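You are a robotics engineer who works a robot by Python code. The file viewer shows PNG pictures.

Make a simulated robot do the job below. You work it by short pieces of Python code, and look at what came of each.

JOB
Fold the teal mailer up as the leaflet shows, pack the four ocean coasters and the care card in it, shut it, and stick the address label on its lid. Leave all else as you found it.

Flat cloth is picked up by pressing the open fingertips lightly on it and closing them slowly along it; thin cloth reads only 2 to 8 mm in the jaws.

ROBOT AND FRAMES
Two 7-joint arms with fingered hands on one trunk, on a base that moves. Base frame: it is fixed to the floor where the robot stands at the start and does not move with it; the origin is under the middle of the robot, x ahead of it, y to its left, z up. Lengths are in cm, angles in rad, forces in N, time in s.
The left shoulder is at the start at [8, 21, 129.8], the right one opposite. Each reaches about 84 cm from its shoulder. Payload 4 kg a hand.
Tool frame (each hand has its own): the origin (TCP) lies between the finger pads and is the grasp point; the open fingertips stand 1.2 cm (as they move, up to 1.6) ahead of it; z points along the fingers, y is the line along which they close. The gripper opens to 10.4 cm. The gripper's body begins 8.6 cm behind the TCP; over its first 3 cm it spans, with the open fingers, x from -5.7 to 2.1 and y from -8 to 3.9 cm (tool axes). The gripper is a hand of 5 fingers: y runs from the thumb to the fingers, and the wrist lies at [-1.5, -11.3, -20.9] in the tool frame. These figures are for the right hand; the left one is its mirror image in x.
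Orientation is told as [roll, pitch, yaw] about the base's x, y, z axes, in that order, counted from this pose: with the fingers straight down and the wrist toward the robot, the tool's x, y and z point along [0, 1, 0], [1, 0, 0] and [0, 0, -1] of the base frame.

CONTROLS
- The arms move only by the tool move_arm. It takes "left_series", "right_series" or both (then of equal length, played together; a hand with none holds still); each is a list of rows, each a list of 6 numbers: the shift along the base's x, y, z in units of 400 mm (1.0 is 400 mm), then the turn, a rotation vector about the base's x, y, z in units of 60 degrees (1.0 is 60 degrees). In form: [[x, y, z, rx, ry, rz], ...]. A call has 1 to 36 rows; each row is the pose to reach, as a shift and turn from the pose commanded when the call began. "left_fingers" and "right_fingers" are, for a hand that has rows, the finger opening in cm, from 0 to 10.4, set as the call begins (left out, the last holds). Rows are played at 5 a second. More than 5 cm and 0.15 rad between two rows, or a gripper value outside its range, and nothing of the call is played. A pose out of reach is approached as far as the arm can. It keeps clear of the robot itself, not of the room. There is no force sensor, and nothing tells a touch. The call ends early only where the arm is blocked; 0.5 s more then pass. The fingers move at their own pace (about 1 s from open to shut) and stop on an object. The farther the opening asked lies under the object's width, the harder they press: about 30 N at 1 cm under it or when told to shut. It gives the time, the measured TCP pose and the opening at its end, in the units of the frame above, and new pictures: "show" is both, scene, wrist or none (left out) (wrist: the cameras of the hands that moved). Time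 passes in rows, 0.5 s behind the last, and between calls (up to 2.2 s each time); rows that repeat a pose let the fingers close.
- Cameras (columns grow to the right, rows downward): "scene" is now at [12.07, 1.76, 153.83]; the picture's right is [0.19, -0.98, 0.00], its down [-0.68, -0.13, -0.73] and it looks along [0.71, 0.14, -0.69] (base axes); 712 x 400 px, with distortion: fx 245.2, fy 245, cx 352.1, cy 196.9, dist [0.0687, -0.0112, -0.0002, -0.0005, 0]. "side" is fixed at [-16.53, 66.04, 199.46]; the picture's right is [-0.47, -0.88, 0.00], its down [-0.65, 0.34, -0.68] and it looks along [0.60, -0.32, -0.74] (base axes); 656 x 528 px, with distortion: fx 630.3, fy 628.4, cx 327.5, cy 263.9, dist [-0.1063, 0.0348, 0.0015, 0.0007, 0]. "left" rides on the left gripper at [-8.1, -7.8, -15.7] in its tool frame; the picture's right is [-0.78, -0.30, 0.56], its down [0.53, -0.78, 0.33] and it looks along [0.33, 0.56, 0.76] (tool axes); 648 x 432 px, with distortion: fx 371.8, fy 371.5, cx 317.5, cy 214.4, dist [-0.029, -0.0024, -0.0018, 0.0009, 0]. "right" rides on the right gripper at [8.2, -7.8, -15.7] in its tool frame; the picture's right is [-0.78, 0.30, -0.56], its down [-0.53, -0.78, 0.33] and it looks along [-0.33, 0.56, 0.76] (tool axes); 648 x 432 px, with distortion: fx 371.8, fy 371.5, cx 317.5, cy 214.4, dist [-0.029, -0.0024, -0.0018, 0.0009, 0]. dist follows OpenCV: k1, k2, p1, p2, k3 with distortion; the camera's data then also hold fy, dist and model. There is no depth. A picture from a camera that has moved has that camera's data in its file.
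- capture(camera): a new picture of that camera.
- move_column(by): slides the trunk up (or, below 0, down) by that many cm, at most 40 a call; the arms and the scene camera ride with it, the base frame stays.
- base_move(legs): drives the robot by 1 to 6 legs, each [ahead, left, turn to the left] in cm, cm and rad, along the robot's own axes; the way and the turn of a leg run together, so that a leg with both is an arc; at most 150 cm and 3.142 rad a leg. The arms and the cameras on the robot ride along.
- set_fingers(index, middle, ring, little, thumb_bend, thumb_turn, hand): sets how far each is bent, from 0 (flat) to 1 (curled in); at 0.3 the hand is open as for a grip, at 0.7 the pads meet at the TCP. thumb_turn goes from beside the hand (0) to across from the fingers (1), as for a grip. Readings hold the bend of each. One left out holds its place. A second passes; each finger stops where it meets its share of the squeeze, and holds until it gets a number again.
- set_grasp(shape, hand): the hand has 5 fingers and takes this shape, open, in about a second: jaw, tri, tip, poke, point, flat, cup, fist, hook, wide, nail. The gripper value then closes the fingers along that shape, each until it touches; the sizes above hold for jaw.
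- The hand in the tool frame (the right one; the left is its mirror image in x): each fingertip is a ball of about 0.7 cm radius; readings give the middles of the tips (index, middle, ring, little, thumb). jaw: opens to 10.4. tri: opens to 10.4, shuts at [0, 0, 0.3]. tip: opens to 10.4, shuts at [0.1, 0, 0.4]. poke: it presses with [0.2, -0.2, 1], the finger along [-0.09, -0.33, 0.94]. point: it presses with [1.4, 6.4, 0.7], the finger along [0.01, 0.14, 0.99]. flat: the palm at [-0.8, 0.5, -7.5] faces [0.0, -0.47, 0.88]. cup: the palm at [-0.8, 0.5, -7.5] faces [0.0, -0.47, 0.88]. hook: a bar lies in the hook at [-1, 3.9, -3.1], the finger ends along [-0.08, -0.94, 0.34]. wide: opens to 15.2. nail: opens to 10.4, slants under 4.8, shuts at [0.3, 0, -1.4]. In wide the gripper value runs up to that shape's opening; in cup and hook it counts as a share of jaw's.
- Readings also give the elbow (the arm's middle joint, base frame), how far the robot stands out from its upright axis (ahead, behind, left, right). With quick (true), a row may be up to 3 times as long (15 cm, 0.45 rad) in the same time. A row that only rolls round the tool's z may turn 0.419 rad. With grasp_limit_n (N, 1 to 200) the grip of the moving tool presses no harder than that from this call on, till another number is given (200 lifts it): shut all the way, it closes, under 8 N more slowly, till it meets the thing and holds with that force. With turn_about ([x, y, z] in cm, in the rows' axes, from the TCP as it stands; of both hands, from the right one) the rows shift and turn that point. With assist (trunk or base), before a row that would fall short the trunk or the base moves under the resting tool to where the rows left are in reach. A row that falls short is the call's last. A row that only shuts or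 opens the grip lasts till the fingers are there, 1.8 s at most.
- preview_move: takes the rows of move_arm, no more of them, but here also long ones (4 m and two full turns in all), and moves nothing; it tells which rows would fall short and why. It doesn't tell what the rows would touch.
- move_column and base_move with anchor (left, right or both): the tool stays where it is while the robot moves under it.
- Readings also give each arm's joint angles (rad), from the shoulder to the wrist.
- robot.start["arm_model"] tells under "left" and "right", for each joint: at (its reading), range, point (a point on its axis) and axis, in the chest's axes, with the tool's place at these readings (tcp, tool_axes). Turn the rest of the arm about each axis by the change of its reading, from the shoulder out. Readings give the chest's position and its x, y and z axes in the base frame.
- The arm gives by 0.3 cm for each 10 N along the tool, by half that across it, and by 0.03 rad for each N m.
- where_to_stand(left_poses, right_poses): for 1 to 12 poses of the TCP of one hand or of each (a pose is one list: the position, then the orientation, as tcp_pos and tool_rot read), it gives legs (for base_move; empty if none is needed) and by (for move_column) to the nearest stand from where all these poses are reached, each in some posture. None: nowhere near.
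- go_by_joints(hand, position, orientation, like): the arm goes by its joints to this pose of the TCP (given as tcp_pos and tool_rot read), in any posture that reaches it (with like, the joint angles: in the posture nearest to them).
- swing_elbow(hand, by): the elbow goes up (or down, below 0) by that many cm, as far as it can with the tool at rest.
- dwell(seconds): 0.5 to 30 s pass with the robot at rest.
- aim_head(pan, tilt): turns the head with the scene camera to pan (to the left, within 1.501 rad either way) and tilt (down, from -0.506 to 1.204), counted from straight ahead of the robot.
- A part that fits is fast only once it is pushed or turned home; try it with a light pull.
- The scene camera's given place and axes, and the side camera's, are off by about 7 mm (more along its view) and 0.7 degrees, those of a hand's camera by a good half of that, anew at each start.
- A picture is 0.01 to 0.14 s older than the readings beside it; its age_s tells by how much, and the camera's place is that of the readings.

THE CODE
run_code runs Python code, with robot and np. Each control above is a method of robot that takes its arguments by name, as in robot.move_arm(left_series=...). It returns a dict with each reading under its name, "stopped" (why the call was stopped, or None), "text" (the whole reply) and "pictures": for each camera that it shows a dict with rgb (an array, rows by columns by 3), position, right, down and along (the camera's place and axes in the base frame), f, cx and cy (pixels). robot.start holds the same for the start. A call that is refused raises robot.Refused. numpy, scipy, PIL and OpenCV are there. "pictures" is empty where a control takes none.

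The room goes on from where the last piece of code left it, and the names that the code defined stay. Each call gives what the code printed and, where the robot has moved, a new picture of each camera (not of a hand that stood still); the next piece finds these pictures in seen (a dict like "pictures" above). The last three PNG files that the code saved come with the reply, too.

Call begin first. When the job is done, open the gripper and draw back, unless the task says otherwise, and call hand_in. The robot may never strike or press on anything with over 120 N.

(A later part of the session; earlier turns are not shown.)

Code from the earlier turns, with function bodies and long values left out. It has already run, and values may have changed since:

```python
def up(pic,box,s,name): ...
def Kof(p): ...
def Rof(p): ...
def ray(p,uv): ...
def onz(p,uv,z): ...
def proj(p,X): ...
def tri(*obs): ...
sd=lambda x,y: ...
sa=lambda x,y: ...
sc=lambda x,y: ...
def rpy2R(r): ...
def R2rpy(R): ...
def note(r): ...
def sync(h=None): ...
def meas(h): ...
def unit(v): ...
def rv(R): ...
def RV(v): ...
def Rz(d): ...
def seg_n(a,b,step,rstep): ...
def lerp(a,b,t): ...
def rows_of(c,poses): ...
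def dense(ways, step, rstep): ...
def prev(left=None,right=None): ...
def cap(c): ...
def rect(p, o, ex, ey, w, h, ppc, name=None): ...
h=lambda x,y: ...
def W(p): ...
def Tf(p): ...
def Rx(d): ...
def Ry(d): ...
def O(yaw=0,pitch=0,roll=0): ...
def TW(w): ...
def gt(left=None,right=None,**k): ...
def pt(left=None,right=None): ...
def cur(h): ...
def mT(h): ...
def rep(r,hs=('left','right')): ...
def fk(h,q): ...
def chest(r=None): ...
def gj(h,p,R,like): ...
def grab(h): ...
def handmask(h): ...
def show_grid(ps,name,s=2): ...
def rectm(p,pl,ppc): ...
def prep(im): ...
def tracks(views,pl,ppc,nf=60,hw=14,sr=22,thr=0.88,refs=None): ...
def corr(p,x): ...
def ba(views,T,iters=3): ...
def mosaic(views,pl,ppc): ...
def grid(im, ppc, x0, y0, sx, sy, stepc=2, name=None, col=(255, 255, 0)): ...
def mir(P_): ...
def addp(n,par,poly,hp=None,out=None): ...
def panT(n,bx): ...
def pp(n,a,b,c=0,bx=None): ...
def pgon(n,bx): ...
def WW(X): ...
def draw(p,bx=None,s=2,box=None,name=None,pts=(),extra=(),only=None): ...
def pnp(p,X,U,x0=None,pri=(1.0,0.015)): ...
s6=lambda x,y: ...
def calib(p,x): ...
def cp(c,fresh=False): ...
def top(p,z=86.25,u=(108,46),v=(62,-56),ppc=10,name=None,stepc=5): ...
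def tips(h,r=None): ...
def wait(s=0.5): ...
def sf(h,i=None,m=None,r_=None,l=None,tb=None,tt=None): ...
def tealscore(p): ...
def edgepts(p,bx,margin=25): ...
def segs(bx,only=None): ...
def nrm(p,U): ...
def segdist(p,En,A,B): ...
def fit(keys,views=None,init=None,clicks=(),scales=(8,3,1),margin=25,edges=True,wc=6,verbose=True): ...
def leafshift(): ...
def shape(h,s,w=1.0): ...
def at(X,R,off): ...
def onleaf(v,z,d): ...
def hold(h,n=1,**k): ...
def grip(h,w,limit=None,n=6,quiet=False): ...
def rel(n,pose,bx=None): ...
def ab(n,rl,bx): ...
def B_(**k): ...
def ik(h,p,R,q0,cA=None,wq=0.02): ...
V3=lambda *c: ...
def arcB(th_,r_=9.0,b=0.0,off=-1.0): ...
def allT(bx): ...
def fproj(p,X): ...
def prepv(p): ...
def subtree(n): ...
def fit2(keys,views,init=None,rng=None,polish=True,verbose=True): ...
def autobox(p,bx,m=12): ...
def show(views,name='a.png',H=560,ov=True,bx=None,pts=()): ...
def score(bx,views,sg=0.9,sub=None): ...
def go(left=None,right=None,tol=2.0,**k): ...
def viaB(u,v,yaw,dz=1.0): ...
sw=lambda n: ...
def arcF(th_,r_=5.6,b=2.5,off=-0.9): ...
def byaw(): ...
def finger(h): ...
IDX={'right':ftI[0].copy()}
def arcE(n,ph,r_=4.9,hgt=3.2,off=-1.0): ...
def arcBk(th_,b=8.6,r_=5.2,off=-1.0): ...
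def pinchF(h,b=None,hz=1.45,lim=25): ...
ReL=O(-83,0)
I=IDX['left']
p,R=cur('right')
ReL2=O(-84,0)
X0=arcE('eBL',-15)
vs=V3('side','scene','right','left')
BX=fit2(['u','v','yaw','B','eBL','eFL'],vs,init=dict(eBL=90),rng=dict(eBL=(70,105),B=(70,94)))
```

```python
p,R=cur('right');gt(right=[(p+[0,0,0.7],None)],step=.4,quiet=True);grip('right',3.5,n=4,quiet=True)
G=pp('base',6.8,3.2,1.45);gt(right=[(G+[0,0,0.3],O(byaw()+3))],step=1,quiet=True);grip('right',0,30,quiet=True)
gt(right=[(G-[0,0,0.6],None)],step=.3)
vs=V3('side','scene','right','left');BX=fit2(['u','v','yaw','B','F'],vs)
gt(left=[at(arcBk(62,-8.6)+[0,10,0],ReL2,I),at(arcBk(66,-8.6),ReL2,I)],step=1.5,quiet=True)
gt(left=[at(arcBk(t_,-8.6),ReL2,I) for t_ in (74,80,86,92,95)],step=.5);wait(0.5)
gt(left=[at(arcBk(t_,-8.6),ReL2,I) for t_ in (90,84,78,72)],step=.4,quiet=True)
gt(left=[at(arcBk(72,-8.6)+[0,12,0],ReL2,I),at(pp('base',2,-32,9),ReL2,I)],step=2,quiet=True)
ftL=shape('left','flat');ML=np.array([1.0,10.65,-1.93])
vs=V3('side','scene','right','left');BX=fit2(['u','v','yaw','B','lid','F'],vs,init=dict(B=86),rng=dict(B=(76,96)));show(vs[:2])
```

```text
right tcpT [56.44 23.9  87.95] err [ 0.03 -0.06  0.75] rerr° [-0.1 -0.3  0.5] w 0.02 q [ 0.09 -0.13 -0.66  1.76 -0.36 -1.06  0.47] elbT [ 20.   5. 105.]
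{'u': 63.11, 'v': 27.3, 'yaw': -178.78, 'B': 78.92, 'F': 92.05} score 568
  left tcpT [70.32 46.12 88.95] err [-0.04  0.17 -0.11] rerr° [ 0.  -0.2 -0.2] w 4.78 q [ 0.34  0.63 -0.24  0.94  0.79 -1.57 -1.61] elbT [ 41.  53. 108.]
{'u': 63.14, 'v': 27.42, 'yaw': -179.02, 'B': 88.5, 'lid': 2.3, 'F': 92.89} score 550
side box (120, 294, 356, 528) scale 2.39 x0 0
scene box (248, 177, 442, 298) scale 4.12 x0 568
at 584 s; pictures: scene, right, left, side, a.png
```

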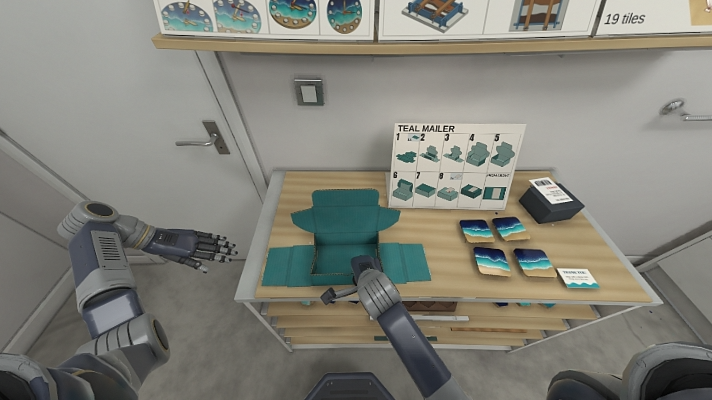

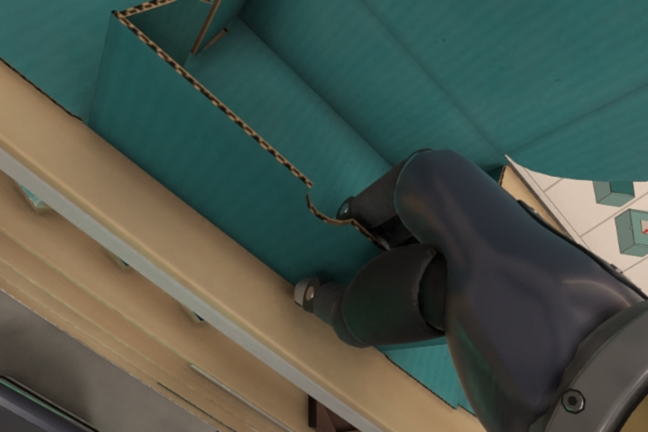

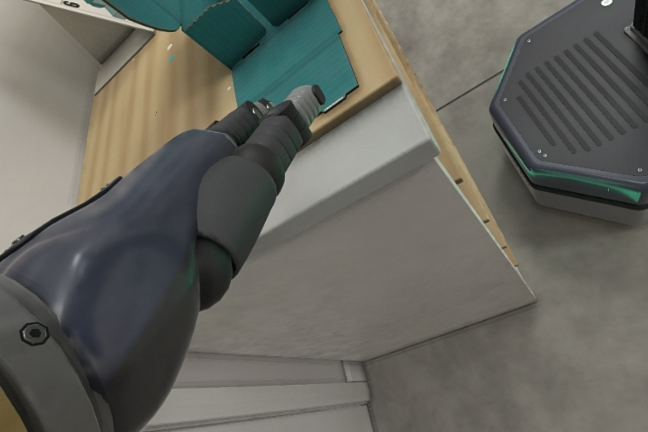

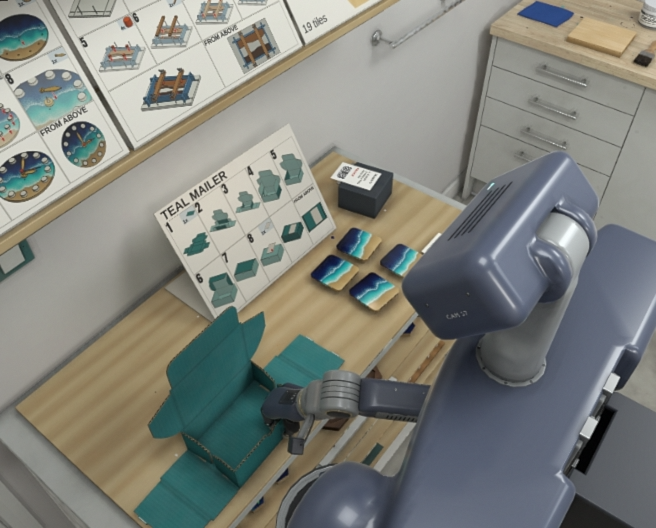

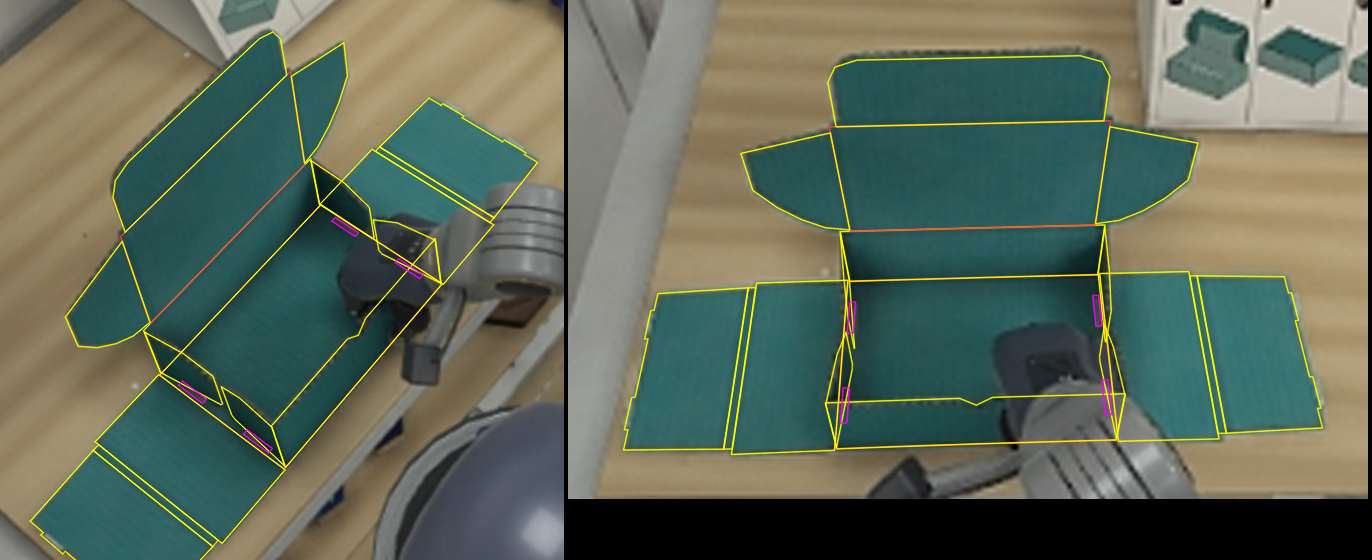

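```python
def tiltpose(pose,pit,rol,sgn):
    # turn about the floor's back edge (front rises), then about the far side crease
    c=pp('base',-6.7,0);ax=unit(pp('base',0,-1)-pp('base',0,0));R1=RV(ax*np.radians(pit))
    p=c+R1@(pose[0]-c);R=R1@pose[1]
    c2=pp('base',0,10*sgn);ax2=unit(pp('base',-1,0)-pp('base',0,0));R2=RV(ax2*np.radians(rol*sgn))
    return (c2+R2@(p-c2),R2@R)
HP=cur('right');HP0=(HP[0]+[0,0,0.7],HP[1])
tp=tiltpose(HP0,9,4,1);print(tp[0]-HP0[0])
gt(right=[HP0,tp],step=0.7,rstep=0.04)
vs=V3('side','scene','right','left');bt=fit2(['u','v','yaw','z','pitch','roll','SL','SR','B','F'],vs,init=dict(z=88,pitch=-9,roll=-4,SR=3,SL=-2));show(vs[:2],bx=bt)
print([pp('IL',a,-25,0,bt) for a in(-6,0,6)]);draw(vs[3],bt,name='b.png');
```

```text
[ 0.41 -0.26  2.55]
  right tcpT [56.81 23.6  90.37] err [-0.01 -0.09 -0.08] rerr° [-0.5 -0.1  0.2] w 0.02 q [ 0.12  0.   -0.63  1.8  -0.11 -1.31  0.4 ] elbT [ 24.   6. 104.]
{'u': 63.56, 'v': 26.21, 'yaw': -184.84, 'z': 87.12, 'pitch': -9.45, 'roll': -0.85, 'SL': 2.13, 'SR': 1.45, 'B': 84.39, 'F': 92.72} score 541
side box (116, 275, 365, 528) scale 2.21 x0 0
scene box (251, 161, 447, 297) scale 4.08 x0 555
[array([71.72, 50.59, 87.04]), array([65.82, 51.09, 88.03]), array([59.92, 51.59, 89.02])]
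at 586 s; pictures: scene, right, side, a.png, b.png
```

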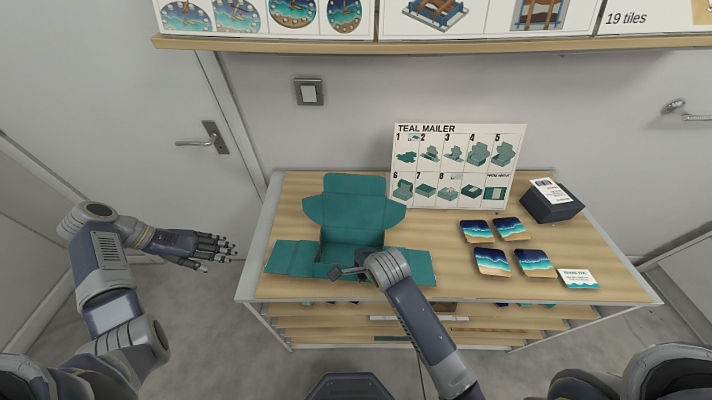

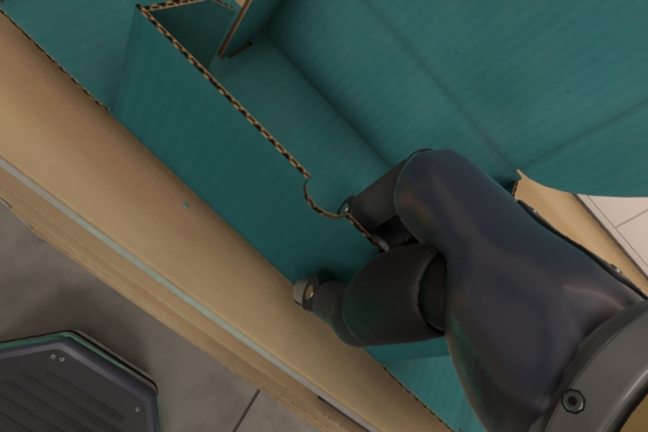

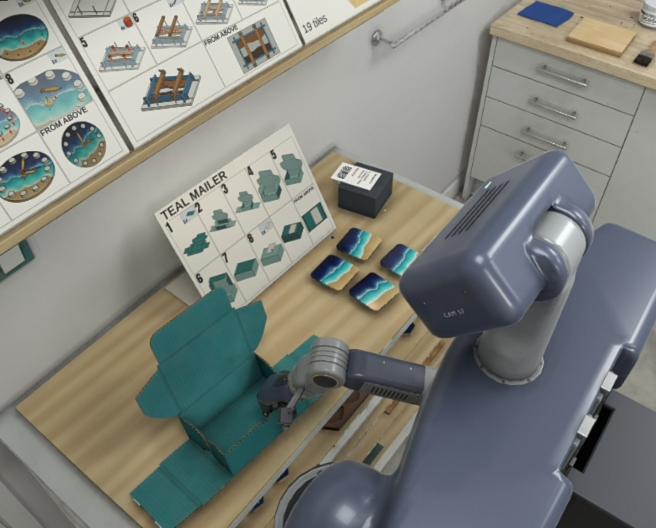

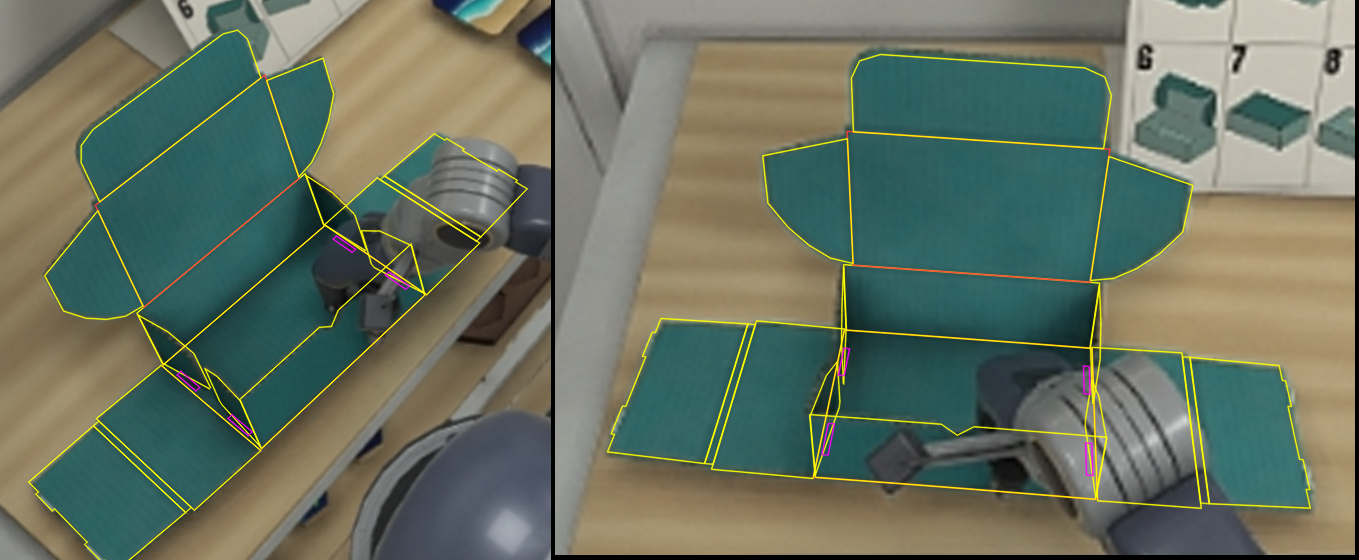

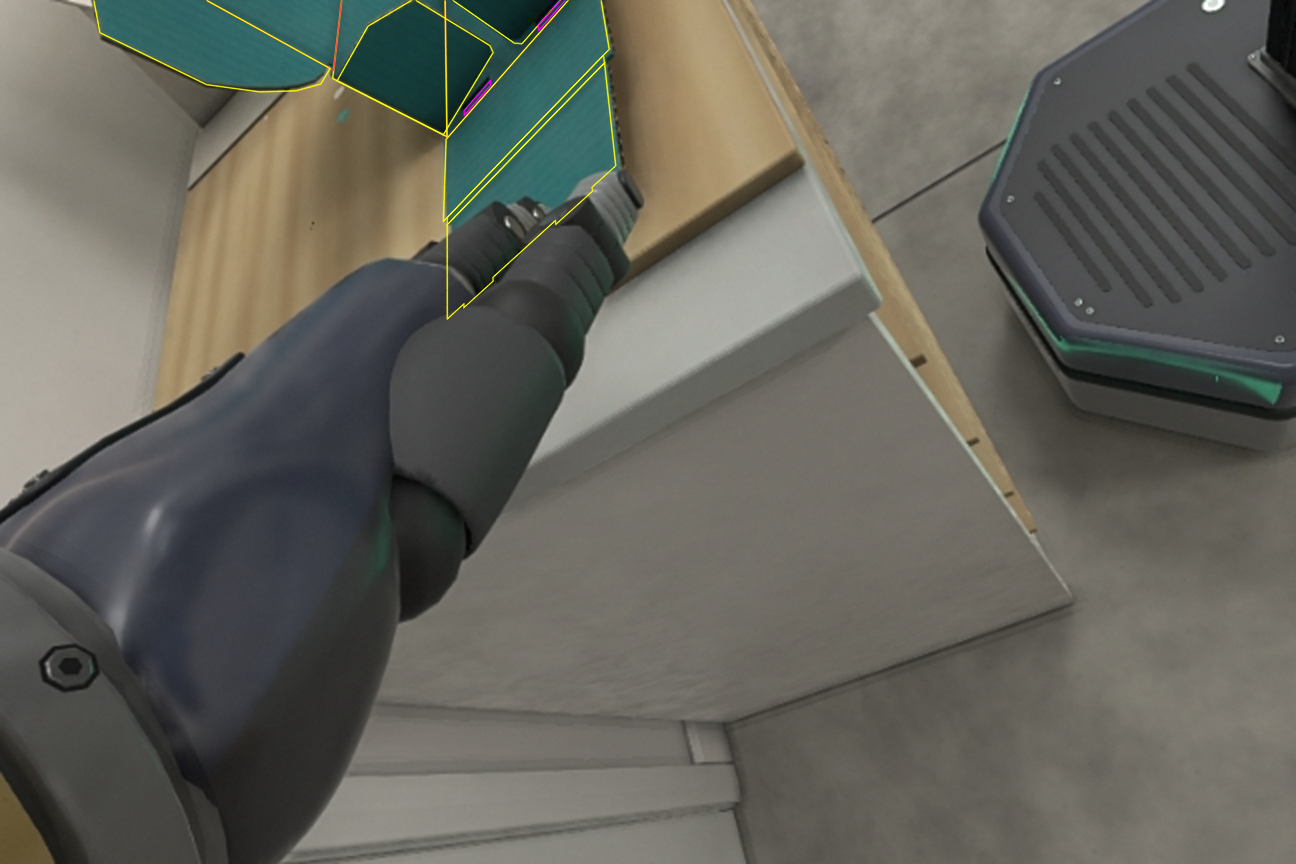

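```python
RsL=O(-88,-10)
X0=pp('IL',3.2,-22.9,0,bt);X0[2]=87.15
gt(left=[at(X0+[0,6,3],RsL,ML),at(X0+[0,4.5,0],RsL,ML),at(X0,RsL,ML)],step=1.2);print(tips('left'))
gt(left=[at(X0+[0,-0.8,3.5],RsL,ML)],step=1.0,quiet=True)
gt(right=[HP0],step=0.7,rstep=0.04,quiet=True)
vs=V3('side','scene','right','left');BX=fit2(['u','v','yaw','SL','B'],vs,init=dict(yaw=-184,SL=20,v=26.6),rng=dict(SL=(5,35)));show(vs[:2])
```

```text
left tcpT [61.23 59.55 83.11] err [ 0.11  0.17 -0.29] rerr° [ 0.1 -0.1 -0. ] w 0.01 q [ 0.73  0.61 -0.23  0.7   0.83 -1.75 -2.14] elbT [ 37.  59. 108.]
[[60.33 50.43 87.26]
 [62.71 49.44 86.77]
 [64.81 50.43 87.2 ]
 [66.82 53.11 87.66]
 [57.29 54.54 88.78]]
{'u': 63.46, 'v': 26.26, 'yaw': -185.32, 'SL': 29.77, 'B': 84.47} score 537
side box (115, 284, 366, 527) scale 2.30 x0 0
scene box (253, 170, 445, 300) scale 4.17 x0 582
at 593 s; pictures: scene, right, left, side, a.png
```

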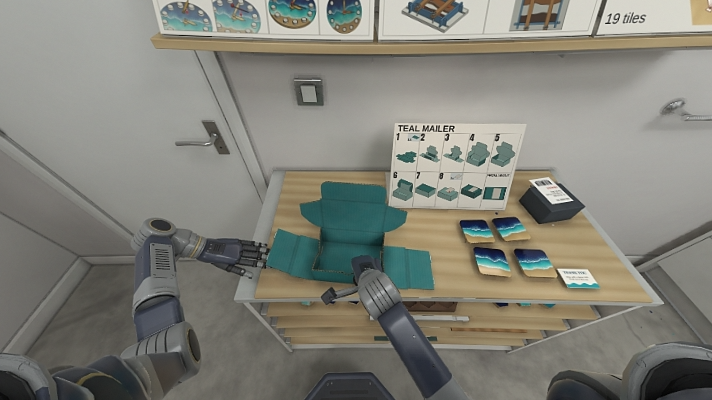

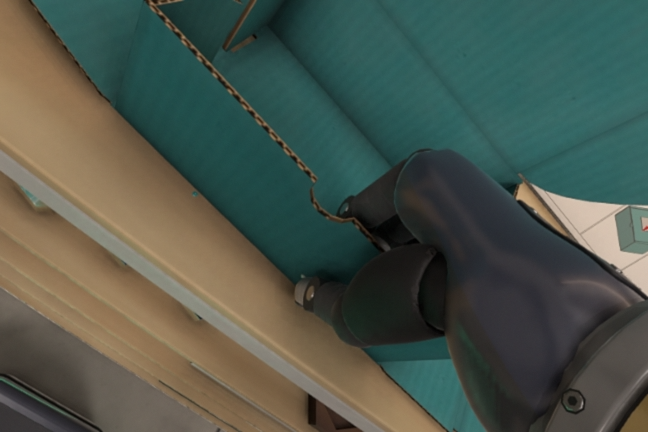

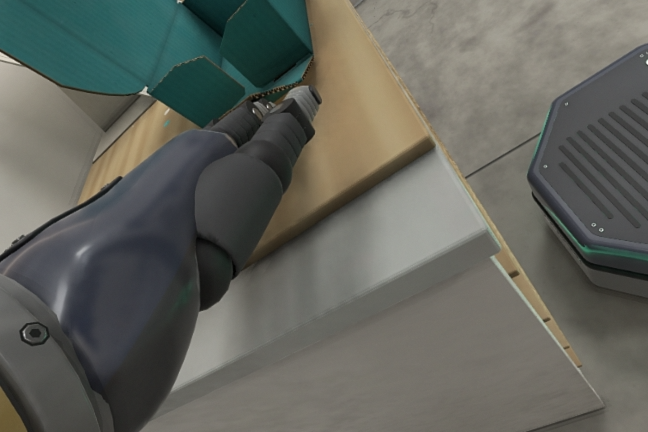

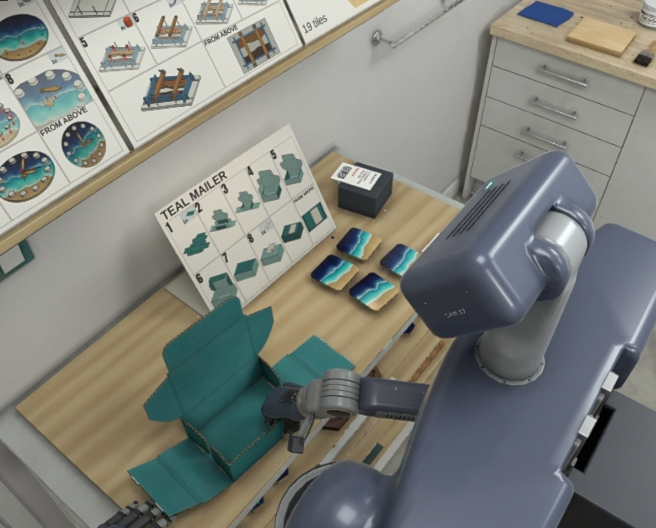

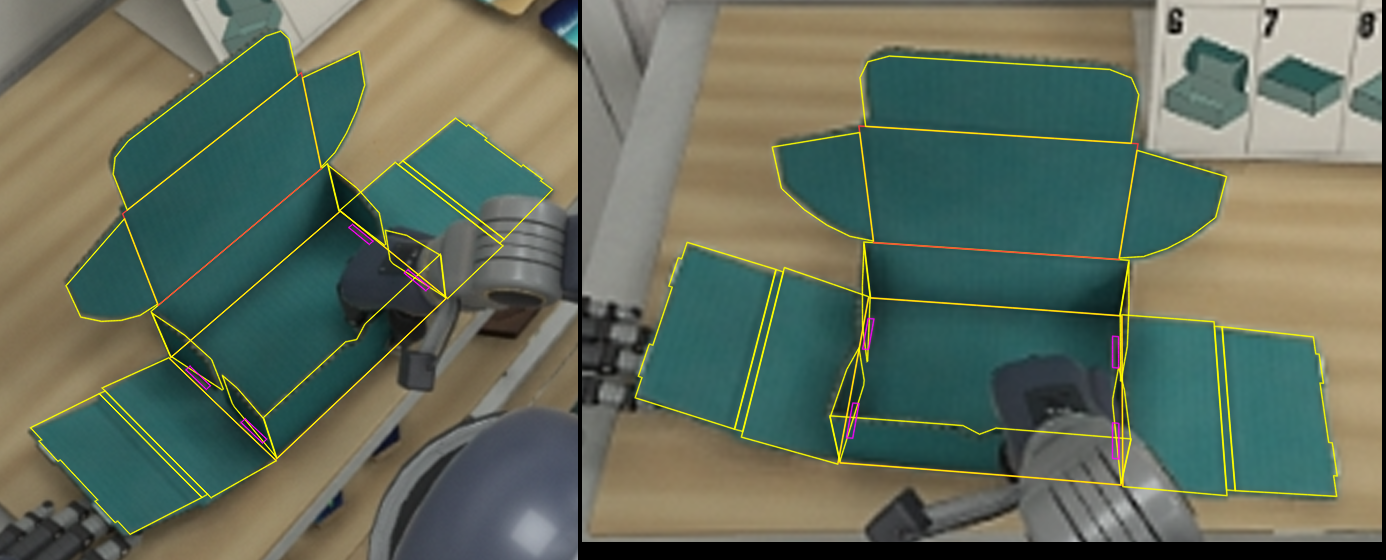

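```python
def arcS(sd_,th_,r_,a=0.6,off=-0.95):
    sb=1 if sd_=='R' else -1
    return pp('S'+sd_,a,sb*(10.15+r_),off,B_(**{'S'+sd_:th_}))
gt(left=[at(arcS('L',28,10.5,2.0),RsL,ML)],step=1.0,quiet=True)
GR=rel('base',cur('right'))
p,R=viaB(63.4,27,-180,0);gt(right=[(p,R)],step=.6,rstep=.04,quiet=True);gt(right=[(p-[0,0,0.7],R)],step=.3)
vs=V3('side','scene','right','left');BX=fit2(['u','v','yaw','SL'],vs,init=dict(u=63.4,v=27,yaw=-180),rng=dict(SL=(15,45)))
gt(left=[at(arcS('L',t_,r_),RsL,ML) for t_,r_ in((32,9),(40,7.5),(50,6.2),(60,6),(70,6),(80,6),(88,6),(92,6))],step=0.8);wait(1)
vs=V3('side','scene','right','left');BX=fit2(['u','v','yaw','SL','PL','B'],vs,init=dict(SL=88),rng=dict(SL=(76,100)));show(vs[:2]);draw(vs[2],name='b.png');
```

```text
right tcpT [56.6  23.91 87.93] err [ 0.01 -0.14  0.68] rerr° [-0.1 -0.5 -0.1] w 0.02 q [ 0.09 -0.14 -0.61  1.77 -0.28 -1.03  0.33] elbT [ 20.   5. 105.]
{'u': 63.48, 'v': 26.24, 'yaw': -185.91, 'SL': 27.79} score 527
  left tcpT [62.52 47.6  88.7 ] err [-0.13  0.35  0.07] rerr° [-0.5 -0.4  0.4] w 9.57 q [ 0.52  0.42 -0.23  1.15  0.9  -1.75 -1.76] elbT [ 35.  54. 106.]
{'u': 63.59, 'v': 26.36, 'yaw': -186.82, 'SL': 92.44, 'PL': 0.14, 'B': 84.53} score 488
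side box (129, 284, 367, 494) scale 2.67 x0 0
scene box (287, 169, 445, 302) scale 4.21 x0 638
at 601 s; pictures: scene, right, left, side, a.png, b.png
```

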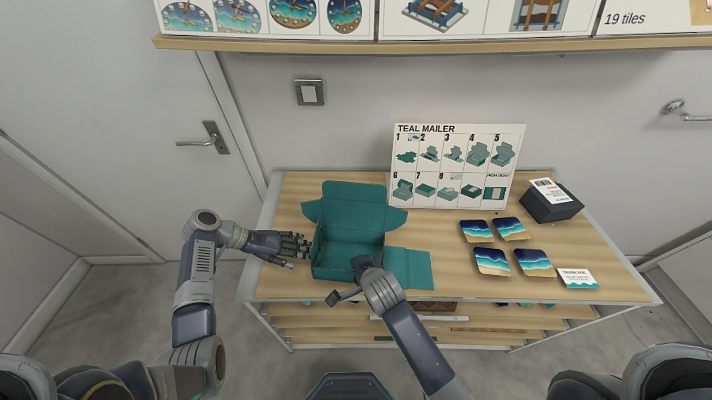

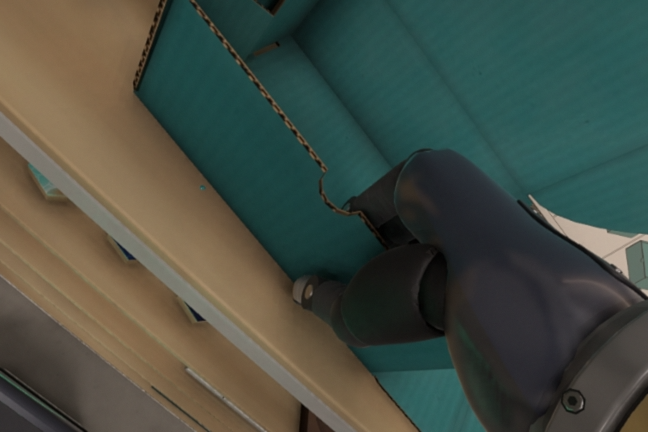

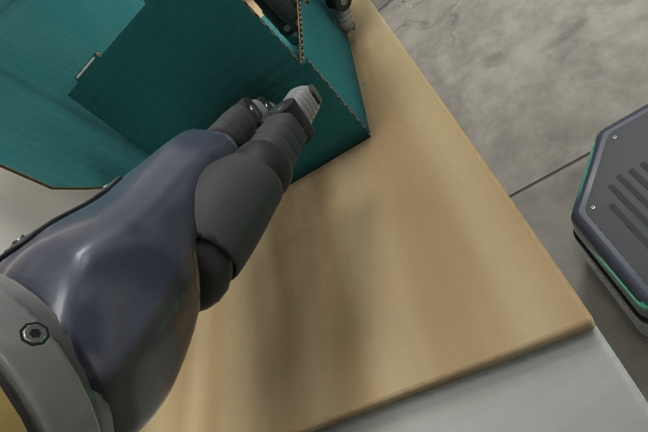

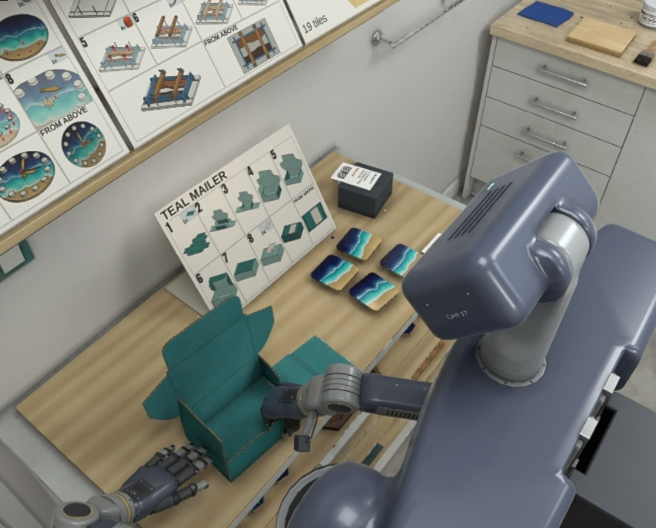

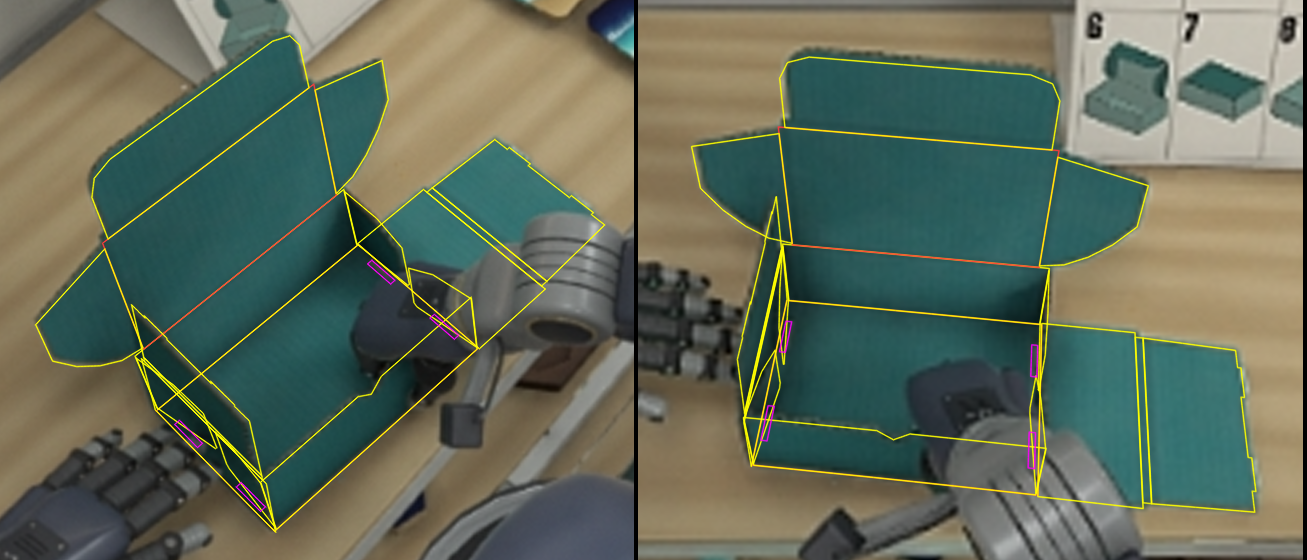

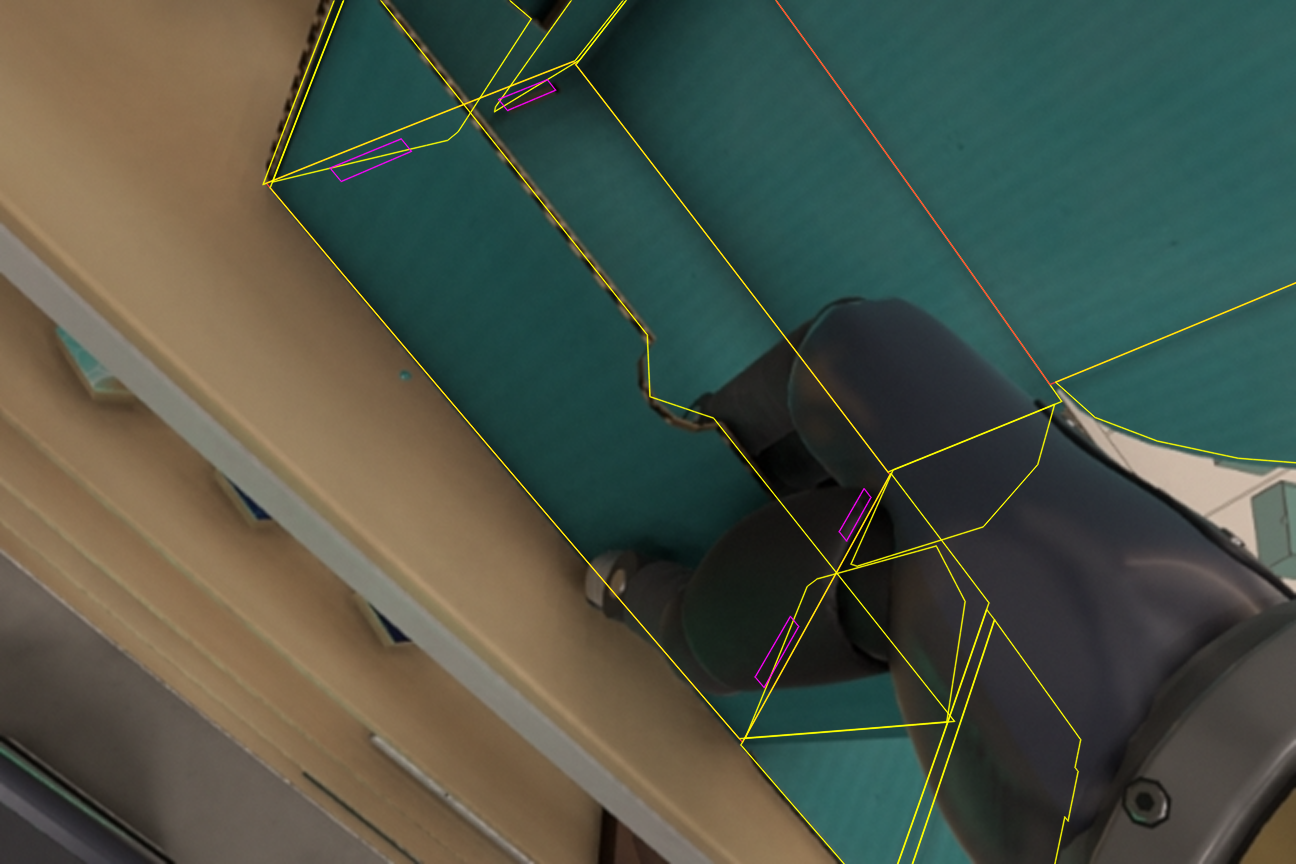

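```python
gt(left=[at(arcS('L',t_,6),RsL,ML) for t_ in(80,65,50,40)]+[at(pp('base',1,-28,4),RsL,ML)],step=1.2,quiet=True)
p,R=cur('right');gt(right=[(p+[0,0,0.8],None)],step=.4,quiet=True);grip('right',4,n=4,quiet=True)
gt(right=[(p+[0,0,10],None),([56,-2,101],O(45))],step=2,quiet=True)
p,R=cur('left');gt(left=[(p+[-4,0,16],O(-50))],quiet=True)
shape('left','jaw',0.3);ftF=shape('right','flat');MR=np.array([-1.05,10.63,-1.94])
vs=V3('side','scene','right','left');BX=fit2(['u','v','yaw','SL','B','F'],vs,init=dict(SL=58,PL=0),rng=dict(SL=(40,75)));show(vs[:2])
```

```text
Traceback (most recent call last):
  File "code76", line 6, in <module>
    shape('left','jaw',0.3);ftF=shape('right','flat');MR=np.array([-1.05,10.63,-1.94])
    ~~~~~^^^^^^^^^^^^^^^^^^
  File "code26", line 3, in shape
    note(robot.set_grasp(shape=s,hand=h));r=wait(w);return np.array(r[h+'_fingertips'])
                                            ~~~~^^^
  File "code19", line 4, in wait
    def wait(s=0.5): return note(robot.dwell(seconds=s))
                                 ~~~~~~~~~~~^^^^^^^^^^^
Refused: 0.3 is not a number from 0.5 to 30
at 616 s; pictures: scene, right, left, side
```

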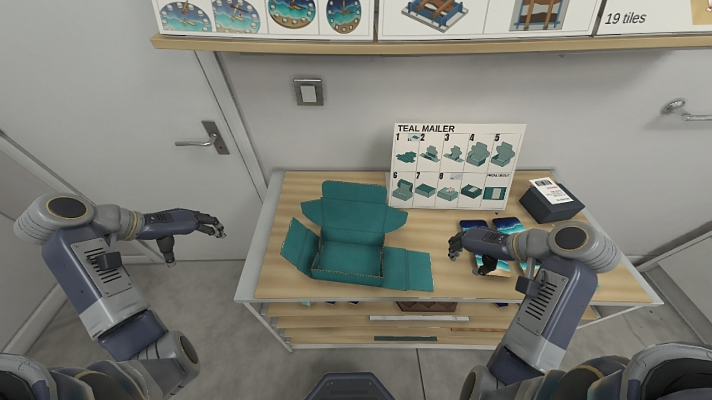

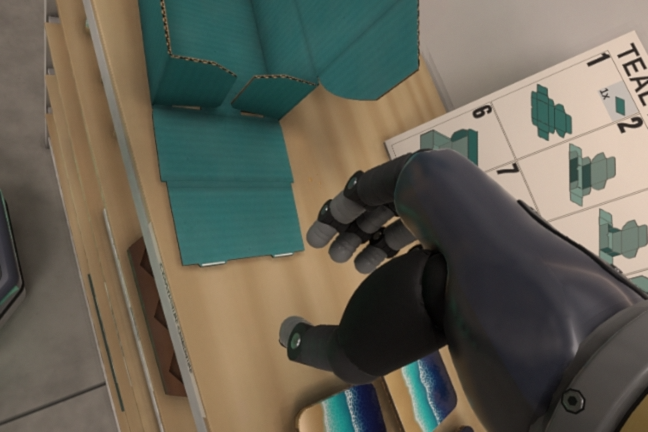

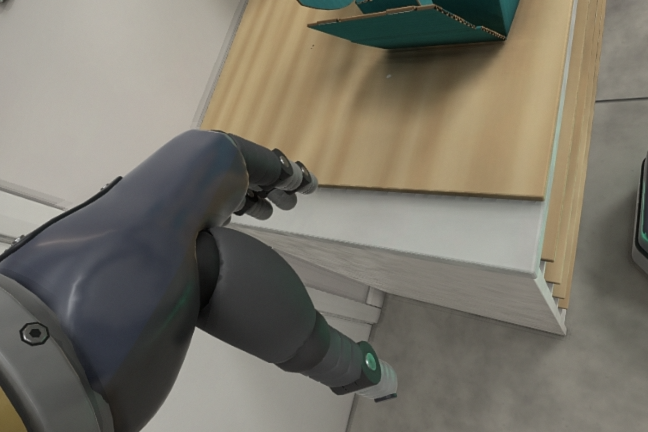

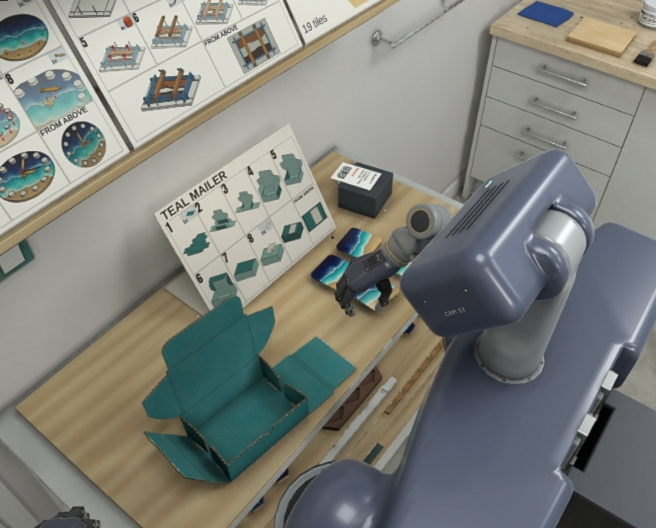

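```python
ftF=shape('right','flat');MR=np.array([-1.05,10.63,-1.94])
vs=V3('side','scene','right','left');BX=fit2(['u','v','yaw','SL','B','F'],vs,init=dict(SL=58,PL=0),rng=dict(SL=(40,75)))
gt(left=[([52,40,108],O(-15))],quiet=True)
pinchF('left',-3.0,lim=30)
vs=V3('side','scene','right','left');BX=fit2(['u','v','yaw'],vs,rng=dict(yaw=(BX['yaw']-6,BX['yaw']+12)))
GR=rel('base',cur('left'));gt(left=[viaB(64,33,-182,0)],step=.8,rstep=.04)
vs=V3('side','scene','right','left');BX=fit2(['u','v','yaw'],vs,init=dict(u=64,v=33,yaw=-182))
HP0=cur('left');tp=tiltpose(HP0,10,3,-1);gt(left=[tp],step=.7,rstep=.04)
vs=V3('side','scene','right','left');bt=fit2(['u','v','yaw','z','pitch','roll','SR','B','F'],vs,init=dict(z=87.6,pitch=-10,roll=1,SR=0));show(vs[:2],bx=bt)
print([pp('IR',a,25,0,bt) for a in(-6,0,6)])
```

```text
{'u': 63.76, 'v': 26.5, 'yaw': -187.88, 'SL': 59.68, 'B': 84.23, 'F': 93.15} score 621
  left tcpT [57.2  30.56 87.74] err [-0.31  0.17 -0.06] rerr° [ 0.2 -0.1 -0.3] w 0.0 q [ 0.05 -0.11 -0.6   1.75 -0.34 -1.06  0.46] elbT [ 21.  49. 104.]
{'u': 63.63, 'v': 27.09, 'yaw': -182.18} score 602
  left tcpT [57.79 36.44 87.65] err [-0.09  0.16 -0.2 ] rerr° [ 0.2 -0.1 -0.4] w 0.0 q [ 0.19 -0.21 -0.48  1.81 -0.2  -0.99  0.16] elbT [ 18.  47. 105.]
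{'u': 64.21, 'v': 32.96, 'yaw': -181.56} score 558
  left tcpT [58.25 36.66 90.33] err [-0.09  0.19 -0.13] rerr° [ 0.5 -0.2 -0.6] w 0.0 q [ 0.21 -0.02 -0.48  1.82 -0.02 -1.32  0.15] elbT [ 23.  48. 104.]
{'u': 64.3, 'v': 33.27, 'yaw': -179.69, 'z': 87.42, 'pitch': -10.29, 'roll': 0.17, 'SR': 1.28, 'B': 80.98, 'F': 92.12} score 560
side box (85, 296, 335, 516) scale 2.55 x0 0
scene box (241, 157, 422, 290) scale 4.21 x0 640
[array([70.41,  8.31, 86.75]), array([64.51,  8.28, 87.82]), array([58.6 ,  8.24, 88.89])]
at 635 s; pictures: scene, right, left, side, a.png
```

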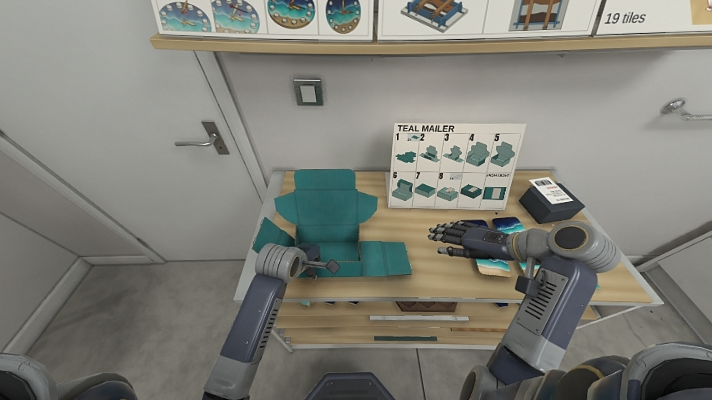

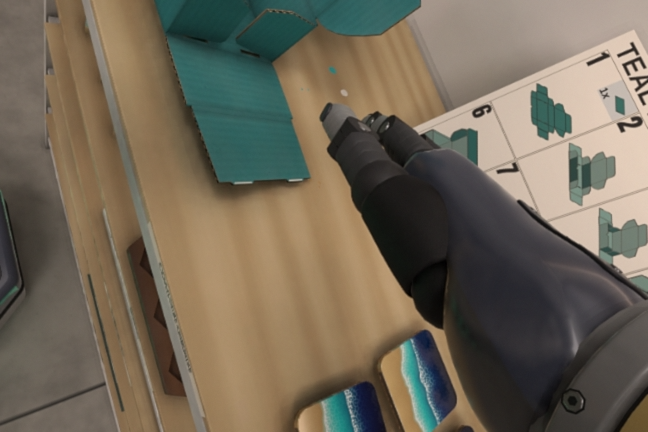

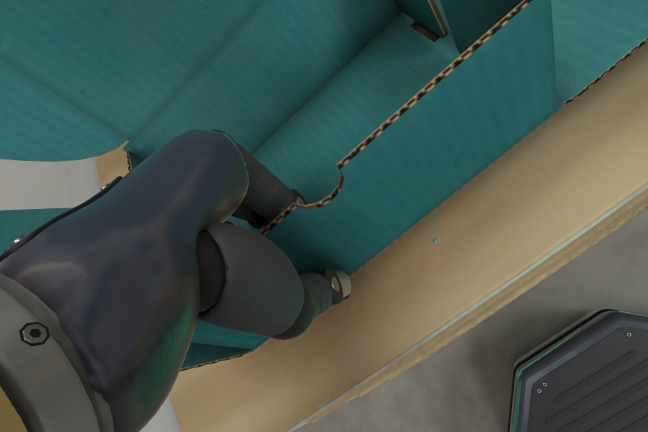

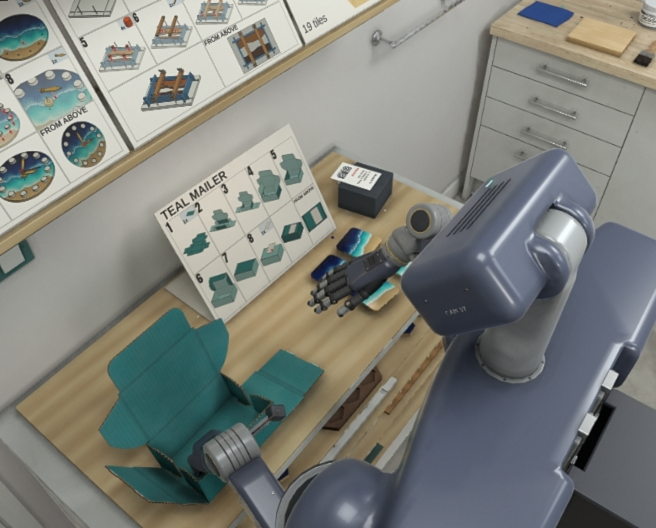

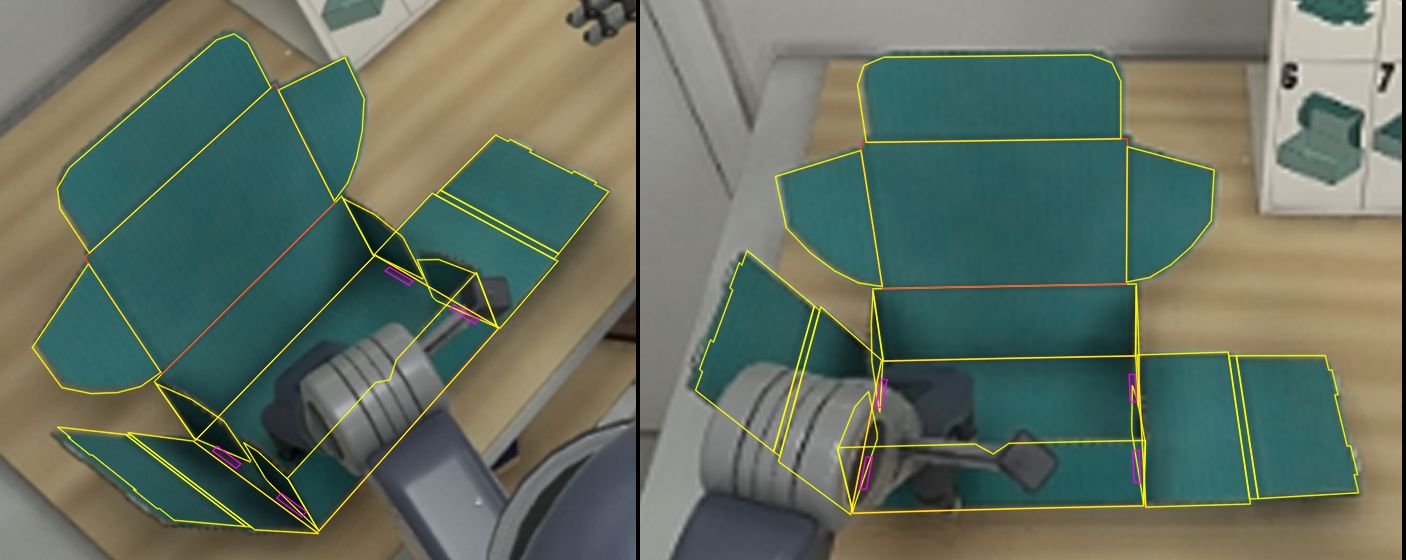

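```python
RsR=O(86,-8)
X0=pp('IR',3.6,22.9,0,bt);X0[2]=87.2
gt(right=[at(X0+[0,-6,6],RsR,MR),at(X0+[0,-4.5,0.3],RsR,MR),at(X0,RsR,MR)],step=1.2);print(tips('right'))
gt(right=[at(X0+[0,1.5,3.0],RsR,MR)],step=1.0,quiet=True)
gt(left=[HP0,(HP0[0]-[0,0,0.6],HP0[1])],step=0.6,rstep=0.04)
vs=V3('side','scene','right','left');BX=fit2(['u','v','yaw','SR','B'],vs,init=dict(SR=20),rng=dict(SR=(10,40)))
gt(right=[at(arcS('R',t_,r_,a_),RsR,MR) for t_,r_,a_ in((26,10,2.5),(32,9,1.5),(40,7.5,.6),(50,6.2,.6),(60,6,.6),(70,6,.6),(80,6,.6),(88,6,.6),(91,6,.6))],step=0.8);wait(1)
vs=V3('side','scene','right','left');BX=fit2(['u','v','yaw','SR','B','lid'],vs,init=dict(SR=88),rng=dict(SR=(76,96)));show(vs[:2])
```

```text
right tcpT [59.2  -0.01 83.63] err [ 0.02 -0.21 -0.17] rerr° [-0.3 -0.2 -0.1] w 9.63 q [ 0.64  0.39 -0.17  1.04  0.78 -1.75 -1.99] elbT [ 33.   0. 105.]
[[58.6   9.22 87.29]
 [60.85 10.07 86.86]
 [63.16  8.95 87.32]
 [65.2   6.61 88.19]
 [55.34  5.21 89.02]]
  left tcpT [57.76 36.28 87.68] err [-0.12 -0.    0.43] rerr° [-0.1 -0.3 -0.2] w 0.0 q [ 0.19 -0.2  -0.48  1.81 -0.19 -0.99  0.17] elbT [ 18.  47. 105.]
{'u': 64.24, 'v': 33.18, 'yaw': -178.97, 'SR': 25.98, 'B': 81.89} score 564
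  right tcpT [61.97 11.66 88.94] err [-0.11 -0.36 -0.03] rerr° [ 0.1 -0.2 -0.3] w 0.0 q [ 0.38  0.34 -0.22  1.28  0.86 -1.67 -1.61] elbT [ 33.   2. 105.]
{'u': 64.17, 'v': 33.13, 'yaw': -178.2, 'SR': 91.57, 'B': 81.69, 'lid': 2.4} score 507
side box (97, 304, 294, 525) scale 2.53 x0 0
scene box (242, 166, 389, 295) scale 4.34 x0 503
at 649 s; pictures: scene, right, left, side, a.png
```

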